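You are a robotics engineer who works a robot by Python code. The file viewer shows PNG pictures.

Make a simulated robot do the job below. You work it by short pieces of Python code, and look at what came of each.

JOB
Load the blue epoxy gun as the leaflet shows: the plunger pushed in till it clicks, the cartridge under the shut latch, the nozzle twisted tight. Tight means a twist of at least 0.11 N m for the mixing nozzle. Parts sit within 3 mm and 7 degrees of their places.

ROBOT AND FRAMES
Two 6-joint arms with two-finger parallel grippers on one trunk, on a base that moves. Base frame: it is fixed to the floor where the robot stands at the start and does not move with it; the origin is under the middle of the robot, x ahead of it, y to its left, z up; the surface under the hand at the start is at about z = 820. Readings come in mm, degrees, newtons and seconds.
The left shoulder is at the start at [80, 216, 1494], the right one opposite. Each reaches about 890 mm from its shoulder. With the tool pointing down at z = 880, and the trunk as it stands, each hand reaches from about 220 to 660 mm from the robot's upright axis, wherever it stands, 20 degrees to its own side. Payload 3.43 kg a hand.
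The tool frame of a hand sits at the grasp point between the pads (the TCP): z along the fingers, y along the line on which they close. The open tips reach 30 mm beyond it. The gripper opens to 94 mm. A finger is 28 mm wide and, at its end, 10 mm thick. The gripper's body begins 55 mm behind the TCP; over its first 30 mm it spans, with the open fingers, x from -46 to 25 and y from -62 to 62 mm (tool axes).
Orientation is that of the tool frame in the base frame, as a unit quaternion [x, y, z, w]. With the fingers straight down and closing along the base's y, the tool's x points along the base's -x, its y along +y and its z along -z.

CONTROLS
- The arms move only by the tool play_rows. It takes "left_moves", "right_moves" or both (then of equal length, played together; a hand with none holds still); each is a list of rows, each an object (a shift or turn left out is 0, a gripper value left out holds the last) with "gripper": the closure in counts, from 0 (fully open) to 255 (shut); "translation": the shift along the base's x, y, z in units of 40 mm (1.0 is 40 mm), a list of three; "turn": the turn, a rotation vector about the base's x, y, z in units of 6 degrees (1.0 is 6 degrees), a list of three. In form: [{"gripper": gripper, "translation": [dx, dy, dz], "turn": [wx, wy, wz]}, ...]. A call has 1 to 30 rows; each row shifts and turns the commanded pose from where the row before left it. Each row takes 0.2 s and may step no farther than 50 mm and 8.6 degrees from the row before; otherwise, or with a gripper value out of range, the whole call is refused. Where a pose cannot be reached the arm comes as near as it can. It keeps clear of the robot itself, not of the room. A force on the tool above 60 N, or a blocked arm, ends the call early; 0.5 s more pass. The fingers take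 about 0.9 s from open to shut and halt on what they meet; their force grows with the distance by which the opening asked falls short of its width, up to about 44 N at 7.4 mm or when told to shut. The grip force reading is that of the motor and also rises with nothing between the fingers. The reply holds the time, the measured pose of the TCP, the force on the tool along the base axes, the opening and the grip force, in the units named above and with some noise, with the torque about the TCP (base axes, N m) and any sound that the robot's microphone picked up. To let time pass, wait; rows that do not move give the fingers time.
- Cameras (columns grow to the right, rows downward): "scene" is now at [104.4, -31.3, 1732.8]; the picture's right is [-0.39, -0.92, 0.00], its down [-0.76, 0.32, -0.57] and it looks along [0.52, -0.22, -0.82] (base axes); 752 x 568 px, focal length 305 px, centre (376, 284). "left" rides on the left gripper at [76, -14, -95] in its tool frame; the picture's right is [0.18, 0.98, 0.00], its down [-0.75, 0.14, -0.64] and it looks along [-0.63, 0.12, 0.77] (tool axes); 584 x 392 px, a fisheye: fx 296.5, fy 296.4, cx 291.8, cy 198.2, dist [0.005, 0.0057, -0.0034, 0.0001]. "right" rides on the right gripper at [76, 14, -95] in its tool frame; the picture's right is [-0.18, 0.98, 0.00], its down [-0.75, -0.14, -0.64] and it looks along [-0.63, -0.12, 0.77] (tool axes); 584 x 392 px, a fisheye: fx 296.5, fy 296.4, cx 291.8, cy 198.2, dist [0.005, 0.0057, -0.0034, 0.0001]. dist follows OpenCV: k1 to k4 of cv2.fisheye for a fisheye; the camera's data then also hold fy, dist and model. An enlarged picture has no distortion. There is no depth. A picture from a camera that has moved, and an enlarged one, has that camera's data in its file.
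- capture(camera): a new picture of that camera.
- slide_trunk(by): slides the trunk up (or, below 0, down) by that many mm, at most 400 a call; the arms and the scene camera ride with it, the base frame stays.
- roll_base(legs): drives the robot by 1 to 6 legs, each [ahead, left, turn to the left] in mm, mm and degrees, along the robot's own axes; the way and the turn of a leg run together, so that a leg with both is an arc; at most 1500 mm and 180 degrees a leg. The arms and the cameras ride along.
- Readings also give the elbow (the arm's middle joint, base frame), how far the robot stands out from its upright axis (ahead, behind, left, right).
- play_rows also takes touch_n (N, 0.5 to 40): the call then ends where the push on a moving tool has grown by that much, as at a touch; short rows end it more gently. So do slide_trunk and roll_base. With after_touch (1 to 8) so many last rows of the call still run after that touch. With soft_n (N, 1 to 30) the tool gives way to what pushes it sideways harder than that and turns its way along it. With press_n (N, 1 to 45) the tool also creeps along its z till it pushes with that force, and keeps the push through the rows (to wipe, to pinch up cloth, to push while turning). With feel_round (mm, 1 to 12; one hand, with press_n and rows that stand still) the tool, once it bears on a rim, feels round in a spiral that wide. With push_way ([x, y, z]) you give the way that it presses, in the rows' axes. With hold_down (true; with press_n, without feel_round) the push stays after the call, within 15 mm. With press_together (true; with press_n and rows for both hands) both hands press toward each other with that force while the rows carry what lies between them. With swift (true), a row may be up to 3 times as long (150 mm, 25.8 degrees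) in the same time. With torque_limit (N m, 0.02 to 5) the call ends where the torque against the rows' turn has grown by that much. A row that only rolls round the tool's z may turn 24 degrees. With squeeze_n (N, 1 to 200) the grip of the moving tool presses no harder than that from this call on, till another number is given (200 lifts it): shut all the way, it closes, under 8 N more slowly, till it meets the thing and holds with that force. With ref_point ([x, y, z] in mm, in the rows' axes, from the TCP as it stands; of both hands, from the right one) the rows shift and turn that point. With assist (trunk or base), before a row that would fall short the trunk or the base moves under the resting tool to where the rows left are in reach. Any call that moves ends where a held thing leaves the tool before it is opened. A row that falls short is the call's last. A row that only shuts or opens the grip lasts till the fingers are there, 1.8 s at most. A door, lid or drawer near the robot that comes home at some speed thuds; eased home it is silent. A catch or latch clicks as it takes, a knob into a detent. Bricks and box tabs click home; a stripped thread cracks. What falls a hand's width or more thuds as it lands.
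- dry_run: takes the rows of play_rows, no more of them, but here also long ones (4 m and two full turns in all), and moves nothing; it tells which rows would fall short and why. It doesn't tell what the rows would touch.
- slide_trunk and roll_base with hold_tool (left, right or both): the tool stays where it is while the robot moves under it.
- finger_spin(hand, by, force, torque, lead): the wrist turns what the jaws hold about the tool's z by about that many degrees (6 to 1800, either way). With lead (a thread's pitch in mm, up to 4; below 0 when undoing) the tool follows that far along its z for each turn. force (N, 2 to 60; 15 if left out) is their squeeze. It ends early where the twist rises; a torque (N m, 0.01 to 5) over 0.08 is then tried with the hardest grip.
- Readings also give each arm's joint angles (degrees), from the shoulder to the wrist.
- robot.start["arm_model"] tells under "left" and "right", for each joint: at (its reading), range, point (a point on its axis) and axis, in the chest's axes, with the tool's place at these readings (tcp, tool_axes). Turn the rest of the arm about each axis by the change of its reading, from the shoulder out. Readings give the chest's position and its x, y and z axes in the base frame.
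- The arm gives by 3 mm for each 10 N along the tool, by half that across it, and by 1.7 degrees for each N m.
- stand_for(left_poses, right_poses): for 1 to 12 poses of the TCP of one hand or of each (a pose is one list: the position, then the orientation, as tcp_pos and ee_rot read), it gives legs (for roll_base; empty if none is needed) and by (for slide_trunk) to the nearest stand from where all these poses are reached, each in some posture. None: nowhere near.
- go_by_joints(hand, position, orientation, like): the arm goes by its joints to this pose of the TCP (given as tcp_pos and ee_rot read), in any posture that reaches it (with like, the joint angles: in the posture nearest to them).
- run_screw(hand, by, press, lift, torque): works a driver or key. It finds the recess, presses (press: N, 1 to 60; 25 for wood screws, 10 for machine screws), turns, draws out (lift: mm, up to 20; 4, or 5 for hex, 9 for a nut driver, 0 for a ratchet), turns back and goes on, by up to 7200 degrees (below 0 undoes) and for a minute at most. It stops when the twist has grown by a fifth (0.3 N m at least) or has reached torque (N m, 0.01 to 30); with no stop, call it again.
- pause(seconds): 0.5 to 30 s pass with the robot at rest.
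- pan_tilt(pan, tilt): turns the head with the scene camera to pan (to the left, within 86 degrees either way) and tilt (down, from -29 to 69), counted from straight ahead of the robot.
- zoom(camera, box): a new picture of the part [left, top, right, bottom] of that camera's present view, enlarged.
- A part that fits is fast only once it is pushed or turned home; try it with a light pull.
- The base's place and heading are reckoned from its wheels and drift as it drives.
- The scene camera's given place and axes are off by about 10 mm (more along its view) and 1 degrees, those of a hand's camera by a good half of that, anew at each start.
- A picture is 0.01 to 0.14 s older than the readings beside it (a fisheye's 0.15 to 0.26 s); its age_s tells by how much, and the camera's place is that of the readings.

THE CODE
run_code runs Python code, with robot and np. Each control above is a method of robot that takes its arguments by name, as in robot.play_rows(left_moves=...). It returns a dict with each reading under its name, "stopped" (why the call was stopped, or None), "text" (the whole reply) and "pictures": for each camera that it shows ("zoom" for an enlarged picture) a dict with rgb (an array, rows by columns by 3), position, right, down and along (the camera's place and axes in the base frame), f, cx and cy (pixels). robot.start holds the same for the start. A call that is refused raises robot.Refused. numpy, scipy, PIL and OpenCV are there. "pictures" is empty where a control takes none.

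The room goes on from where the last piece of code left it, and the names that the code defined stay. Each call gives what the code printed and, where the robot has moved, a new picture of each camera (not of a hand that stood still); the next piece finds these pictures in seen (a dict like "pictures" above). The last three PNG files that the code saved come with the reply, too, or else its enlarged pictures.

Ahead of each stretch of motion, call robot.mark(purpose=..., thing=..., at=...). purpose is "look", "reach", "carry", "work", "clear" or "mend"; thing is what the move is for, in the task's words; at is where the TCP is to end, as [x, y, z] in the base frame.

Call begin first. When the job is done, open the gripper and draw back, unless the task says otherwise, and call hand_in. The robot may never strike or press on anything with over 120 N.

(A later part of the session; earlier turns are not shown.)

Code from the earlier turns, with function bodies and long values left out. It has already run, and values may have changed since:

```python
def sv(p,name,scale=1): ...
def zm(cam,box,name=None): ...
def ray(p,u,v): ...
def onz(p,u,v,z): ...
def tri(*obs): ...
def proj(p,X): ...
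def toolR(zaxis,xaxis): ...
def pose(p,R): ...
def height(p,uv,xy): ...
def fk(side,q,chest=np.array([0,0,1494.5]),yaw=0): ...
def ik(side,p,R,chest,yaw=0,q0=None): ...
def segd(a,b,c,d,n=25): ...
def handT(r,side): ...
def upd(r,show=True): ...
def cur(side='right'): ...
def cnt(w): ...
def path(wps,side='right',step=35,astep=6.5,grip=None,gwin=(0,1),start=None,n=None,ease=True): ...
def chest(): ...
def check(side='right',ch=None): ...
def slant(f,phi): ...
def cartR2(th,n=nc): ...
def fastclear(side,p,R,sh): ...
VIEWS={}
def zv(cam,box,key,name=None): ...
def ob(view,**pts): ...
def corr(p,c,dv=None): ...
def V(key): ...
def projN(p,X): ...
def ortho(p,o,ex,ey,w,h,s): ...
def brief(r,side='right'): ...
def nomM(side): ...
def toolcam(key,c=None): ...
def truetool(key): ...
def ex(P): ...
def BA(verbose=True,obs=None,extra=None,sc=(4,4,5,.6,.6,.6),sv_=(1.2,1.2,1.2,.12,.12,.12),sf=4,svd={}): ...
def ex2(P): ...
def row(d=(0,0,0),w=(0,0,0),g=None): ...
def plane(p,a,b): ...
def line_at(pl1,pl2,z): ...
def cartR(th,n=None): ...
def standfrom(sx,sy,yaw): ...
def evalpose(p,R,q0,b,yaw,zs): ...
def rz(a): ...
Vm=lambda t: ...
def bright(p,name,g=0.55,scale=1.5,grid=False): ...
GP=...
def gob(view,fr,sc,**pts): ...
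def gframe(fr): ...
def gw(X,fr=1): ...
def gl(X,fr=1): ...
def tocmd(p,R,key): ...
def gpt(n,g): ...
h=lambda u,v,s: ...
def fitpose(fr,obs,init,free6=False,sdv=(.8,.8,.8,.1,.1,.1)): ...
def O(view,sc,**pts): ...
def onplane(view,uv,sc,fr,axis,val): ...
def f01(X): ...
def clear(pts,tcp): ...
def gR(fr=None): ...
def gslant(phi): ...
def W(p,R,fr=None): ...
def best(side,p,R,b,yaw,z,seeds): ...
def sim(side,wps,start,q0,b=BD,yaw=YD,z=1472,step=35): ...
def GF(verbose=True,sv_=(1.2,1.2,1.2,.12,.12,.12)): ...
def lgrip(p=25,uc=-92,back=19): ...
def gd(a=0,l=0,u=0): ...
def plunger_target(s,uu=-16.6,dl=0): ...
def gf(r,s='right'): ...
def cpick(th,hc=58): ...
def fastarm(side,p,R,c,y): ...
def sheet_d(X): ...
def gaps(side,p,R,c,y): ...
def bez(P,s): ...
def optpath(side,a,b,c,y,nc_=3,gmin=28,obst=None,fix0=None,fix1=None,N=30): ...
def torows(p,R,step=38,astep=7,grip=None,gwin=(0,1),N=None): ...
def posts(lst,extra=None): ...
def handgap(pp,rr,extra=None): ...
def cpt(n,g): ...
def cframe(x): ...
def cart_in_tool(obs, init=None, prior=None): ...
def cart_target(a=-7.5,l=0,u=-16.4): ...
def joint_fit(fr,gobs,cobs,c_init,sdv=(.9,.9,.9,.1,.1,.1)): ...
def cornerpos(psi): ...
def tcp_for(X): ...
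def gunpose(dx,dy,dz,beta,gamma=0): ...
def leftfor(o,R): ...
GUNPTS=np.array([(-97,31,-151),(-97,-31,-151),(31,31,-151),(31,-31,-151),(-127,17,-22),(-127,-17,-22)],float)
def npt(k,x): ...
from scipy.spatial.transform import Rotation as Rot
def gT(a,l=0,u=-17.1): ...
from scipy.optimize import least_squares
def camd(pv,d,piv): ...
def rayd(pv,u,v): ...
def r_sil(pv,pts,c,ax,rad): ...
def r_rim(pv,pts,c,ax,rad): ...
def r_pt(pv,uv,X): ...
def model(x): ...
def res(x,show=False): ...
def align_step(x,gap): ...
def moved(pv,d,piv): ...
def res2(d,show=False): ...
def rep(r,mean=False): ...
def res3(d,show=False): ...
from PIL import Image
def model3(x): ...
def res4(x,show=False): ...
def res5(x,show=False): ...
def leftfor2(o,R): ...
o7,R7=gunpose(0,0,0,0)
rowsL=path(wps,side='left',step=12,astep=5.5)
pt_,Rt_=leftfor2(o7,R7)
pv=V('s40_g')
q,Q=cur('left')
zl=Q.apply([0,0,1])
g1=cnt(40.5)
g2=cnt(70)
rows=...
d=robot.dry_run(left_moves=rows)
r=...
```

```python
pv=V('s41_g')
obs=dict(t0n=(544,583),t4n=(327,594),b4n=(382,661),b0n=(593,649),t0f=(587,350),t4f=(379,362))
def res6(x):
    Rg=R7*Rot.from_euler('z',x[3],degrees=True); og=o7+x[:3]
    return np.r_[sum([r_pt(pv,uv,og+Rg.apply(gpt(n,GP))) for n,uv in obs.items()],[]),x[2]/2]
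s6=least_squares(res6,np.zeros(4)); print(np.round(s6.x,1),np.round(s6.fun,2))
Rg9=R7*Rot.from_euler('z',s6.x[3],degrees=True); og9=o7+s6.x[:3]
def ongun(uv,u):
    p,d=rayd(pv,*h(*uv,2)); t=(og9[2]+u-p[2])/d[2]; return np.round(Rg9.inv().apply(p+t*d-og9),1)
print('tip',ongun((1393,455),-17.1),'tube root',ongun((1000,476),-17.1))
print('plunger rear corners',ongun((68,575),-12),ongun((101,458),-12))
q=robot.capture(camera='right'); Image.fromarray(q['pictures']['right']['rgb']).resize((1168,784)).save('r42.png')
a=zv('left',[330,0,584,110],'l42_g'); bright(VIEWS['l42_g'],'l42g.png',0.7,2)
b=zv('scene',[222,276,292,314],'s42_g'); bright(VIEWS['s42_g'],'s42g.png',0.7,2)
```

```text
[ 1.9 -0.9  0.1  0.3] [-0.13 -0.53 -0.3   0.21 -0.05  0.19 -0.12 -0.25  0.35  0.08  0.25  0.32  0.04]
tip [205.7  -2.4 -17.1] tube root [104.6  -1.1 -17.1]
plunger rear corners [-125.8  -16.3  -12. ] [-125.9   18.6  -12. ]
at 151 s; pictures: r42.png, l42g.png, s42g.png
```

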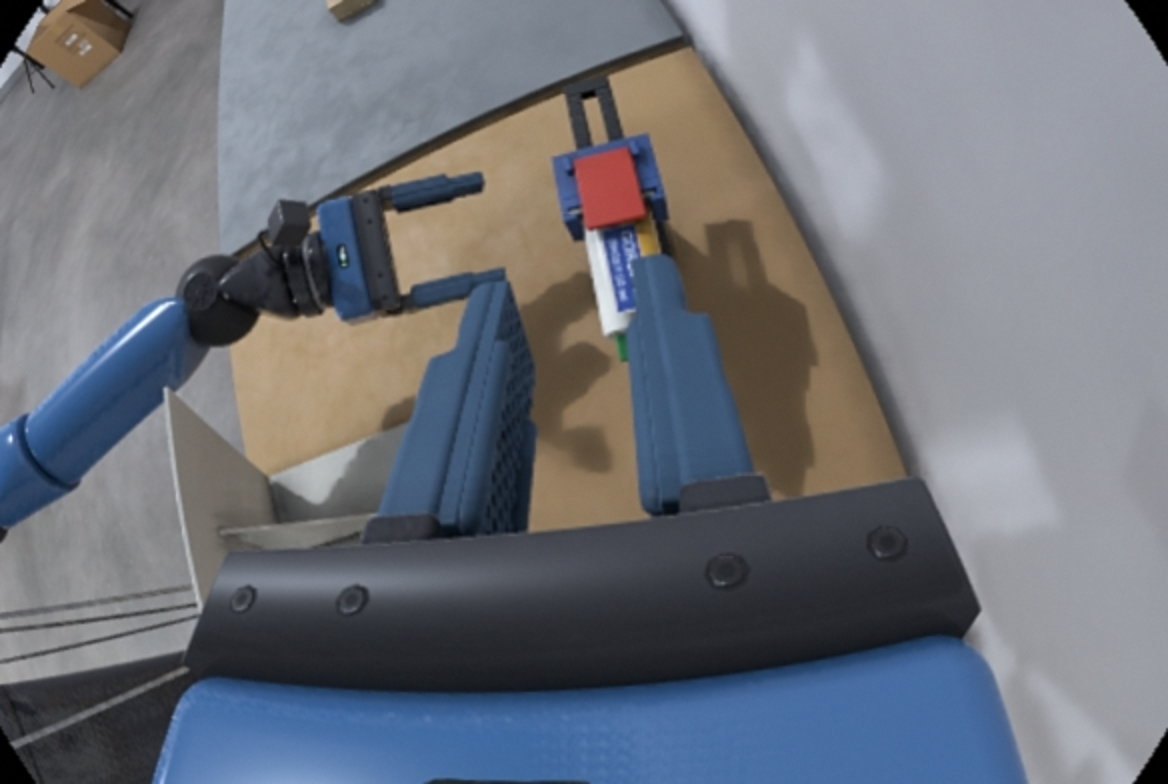

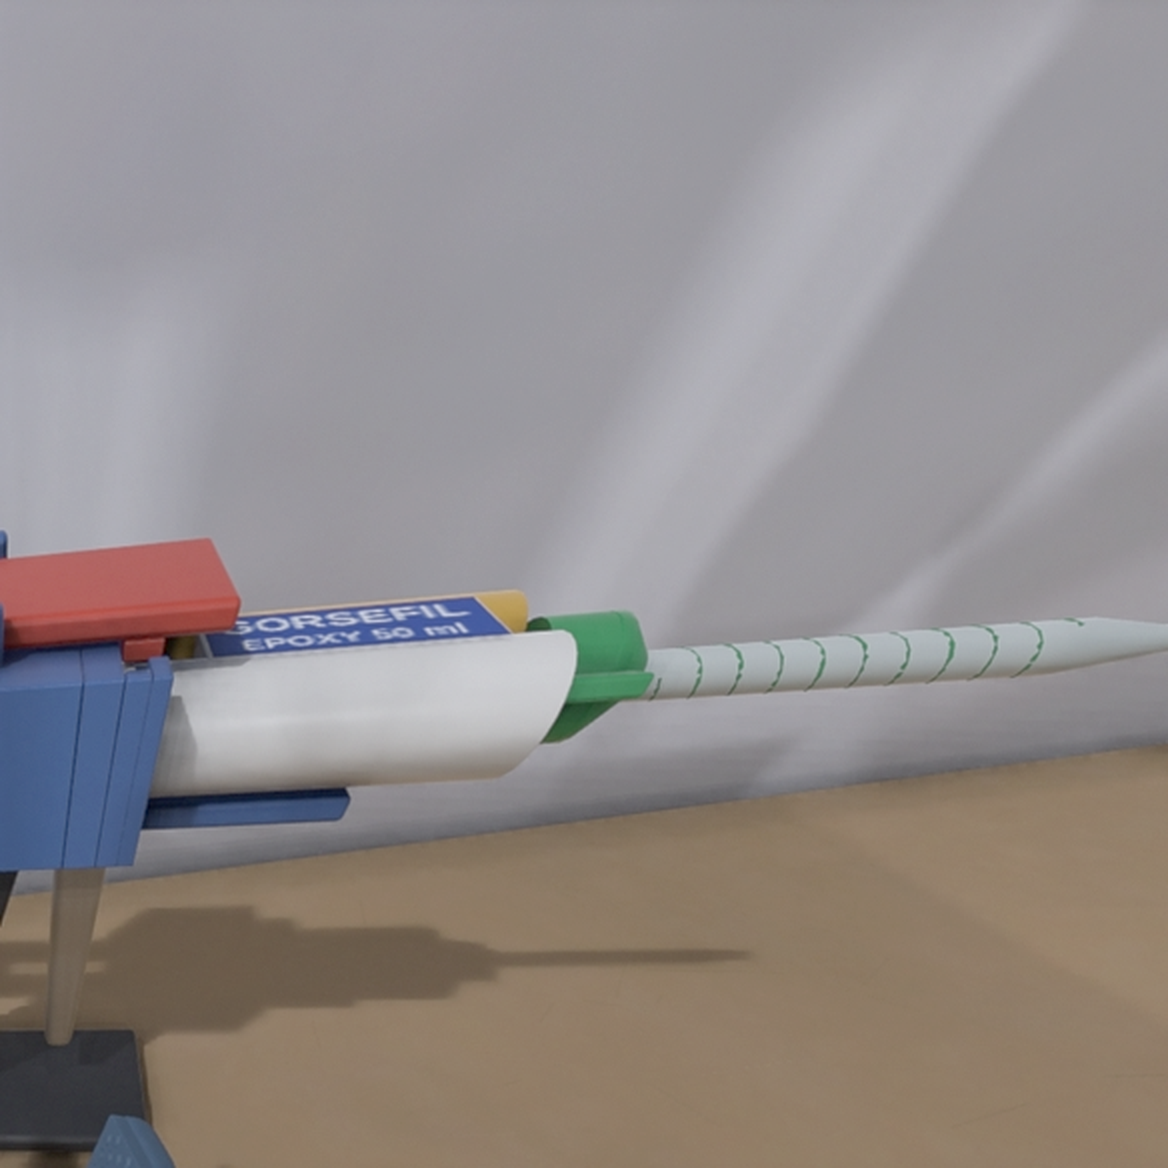

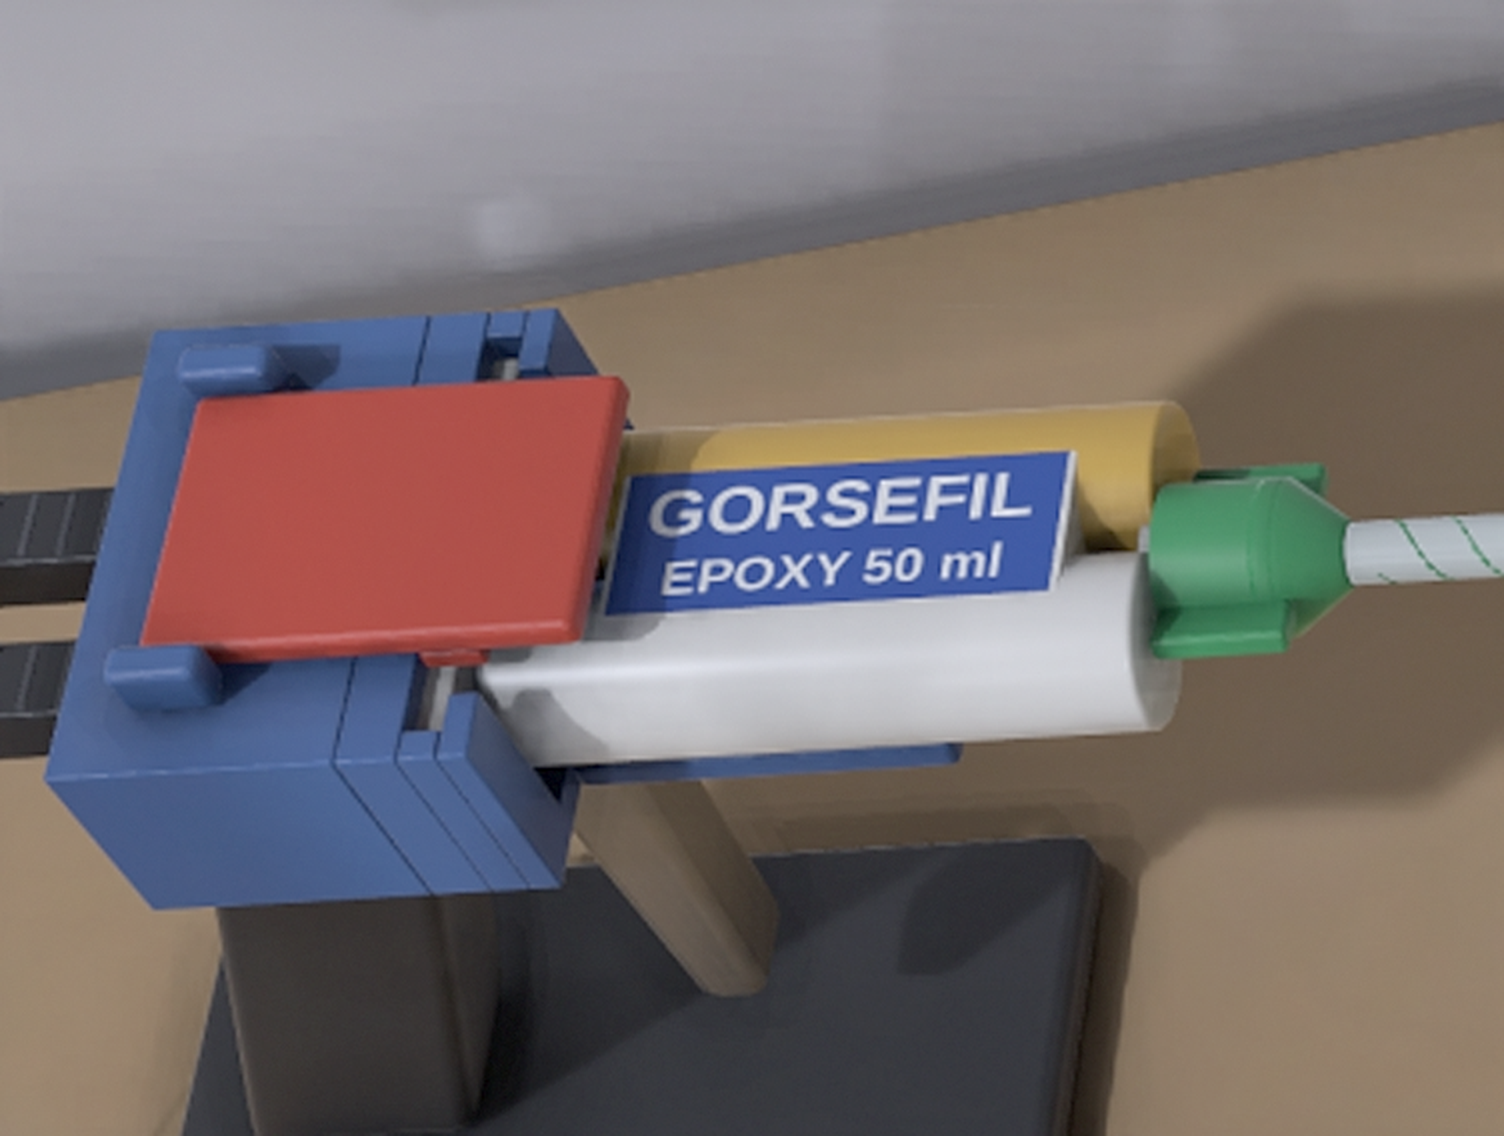

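Request:
hand_in()

```text
Handed in.
```

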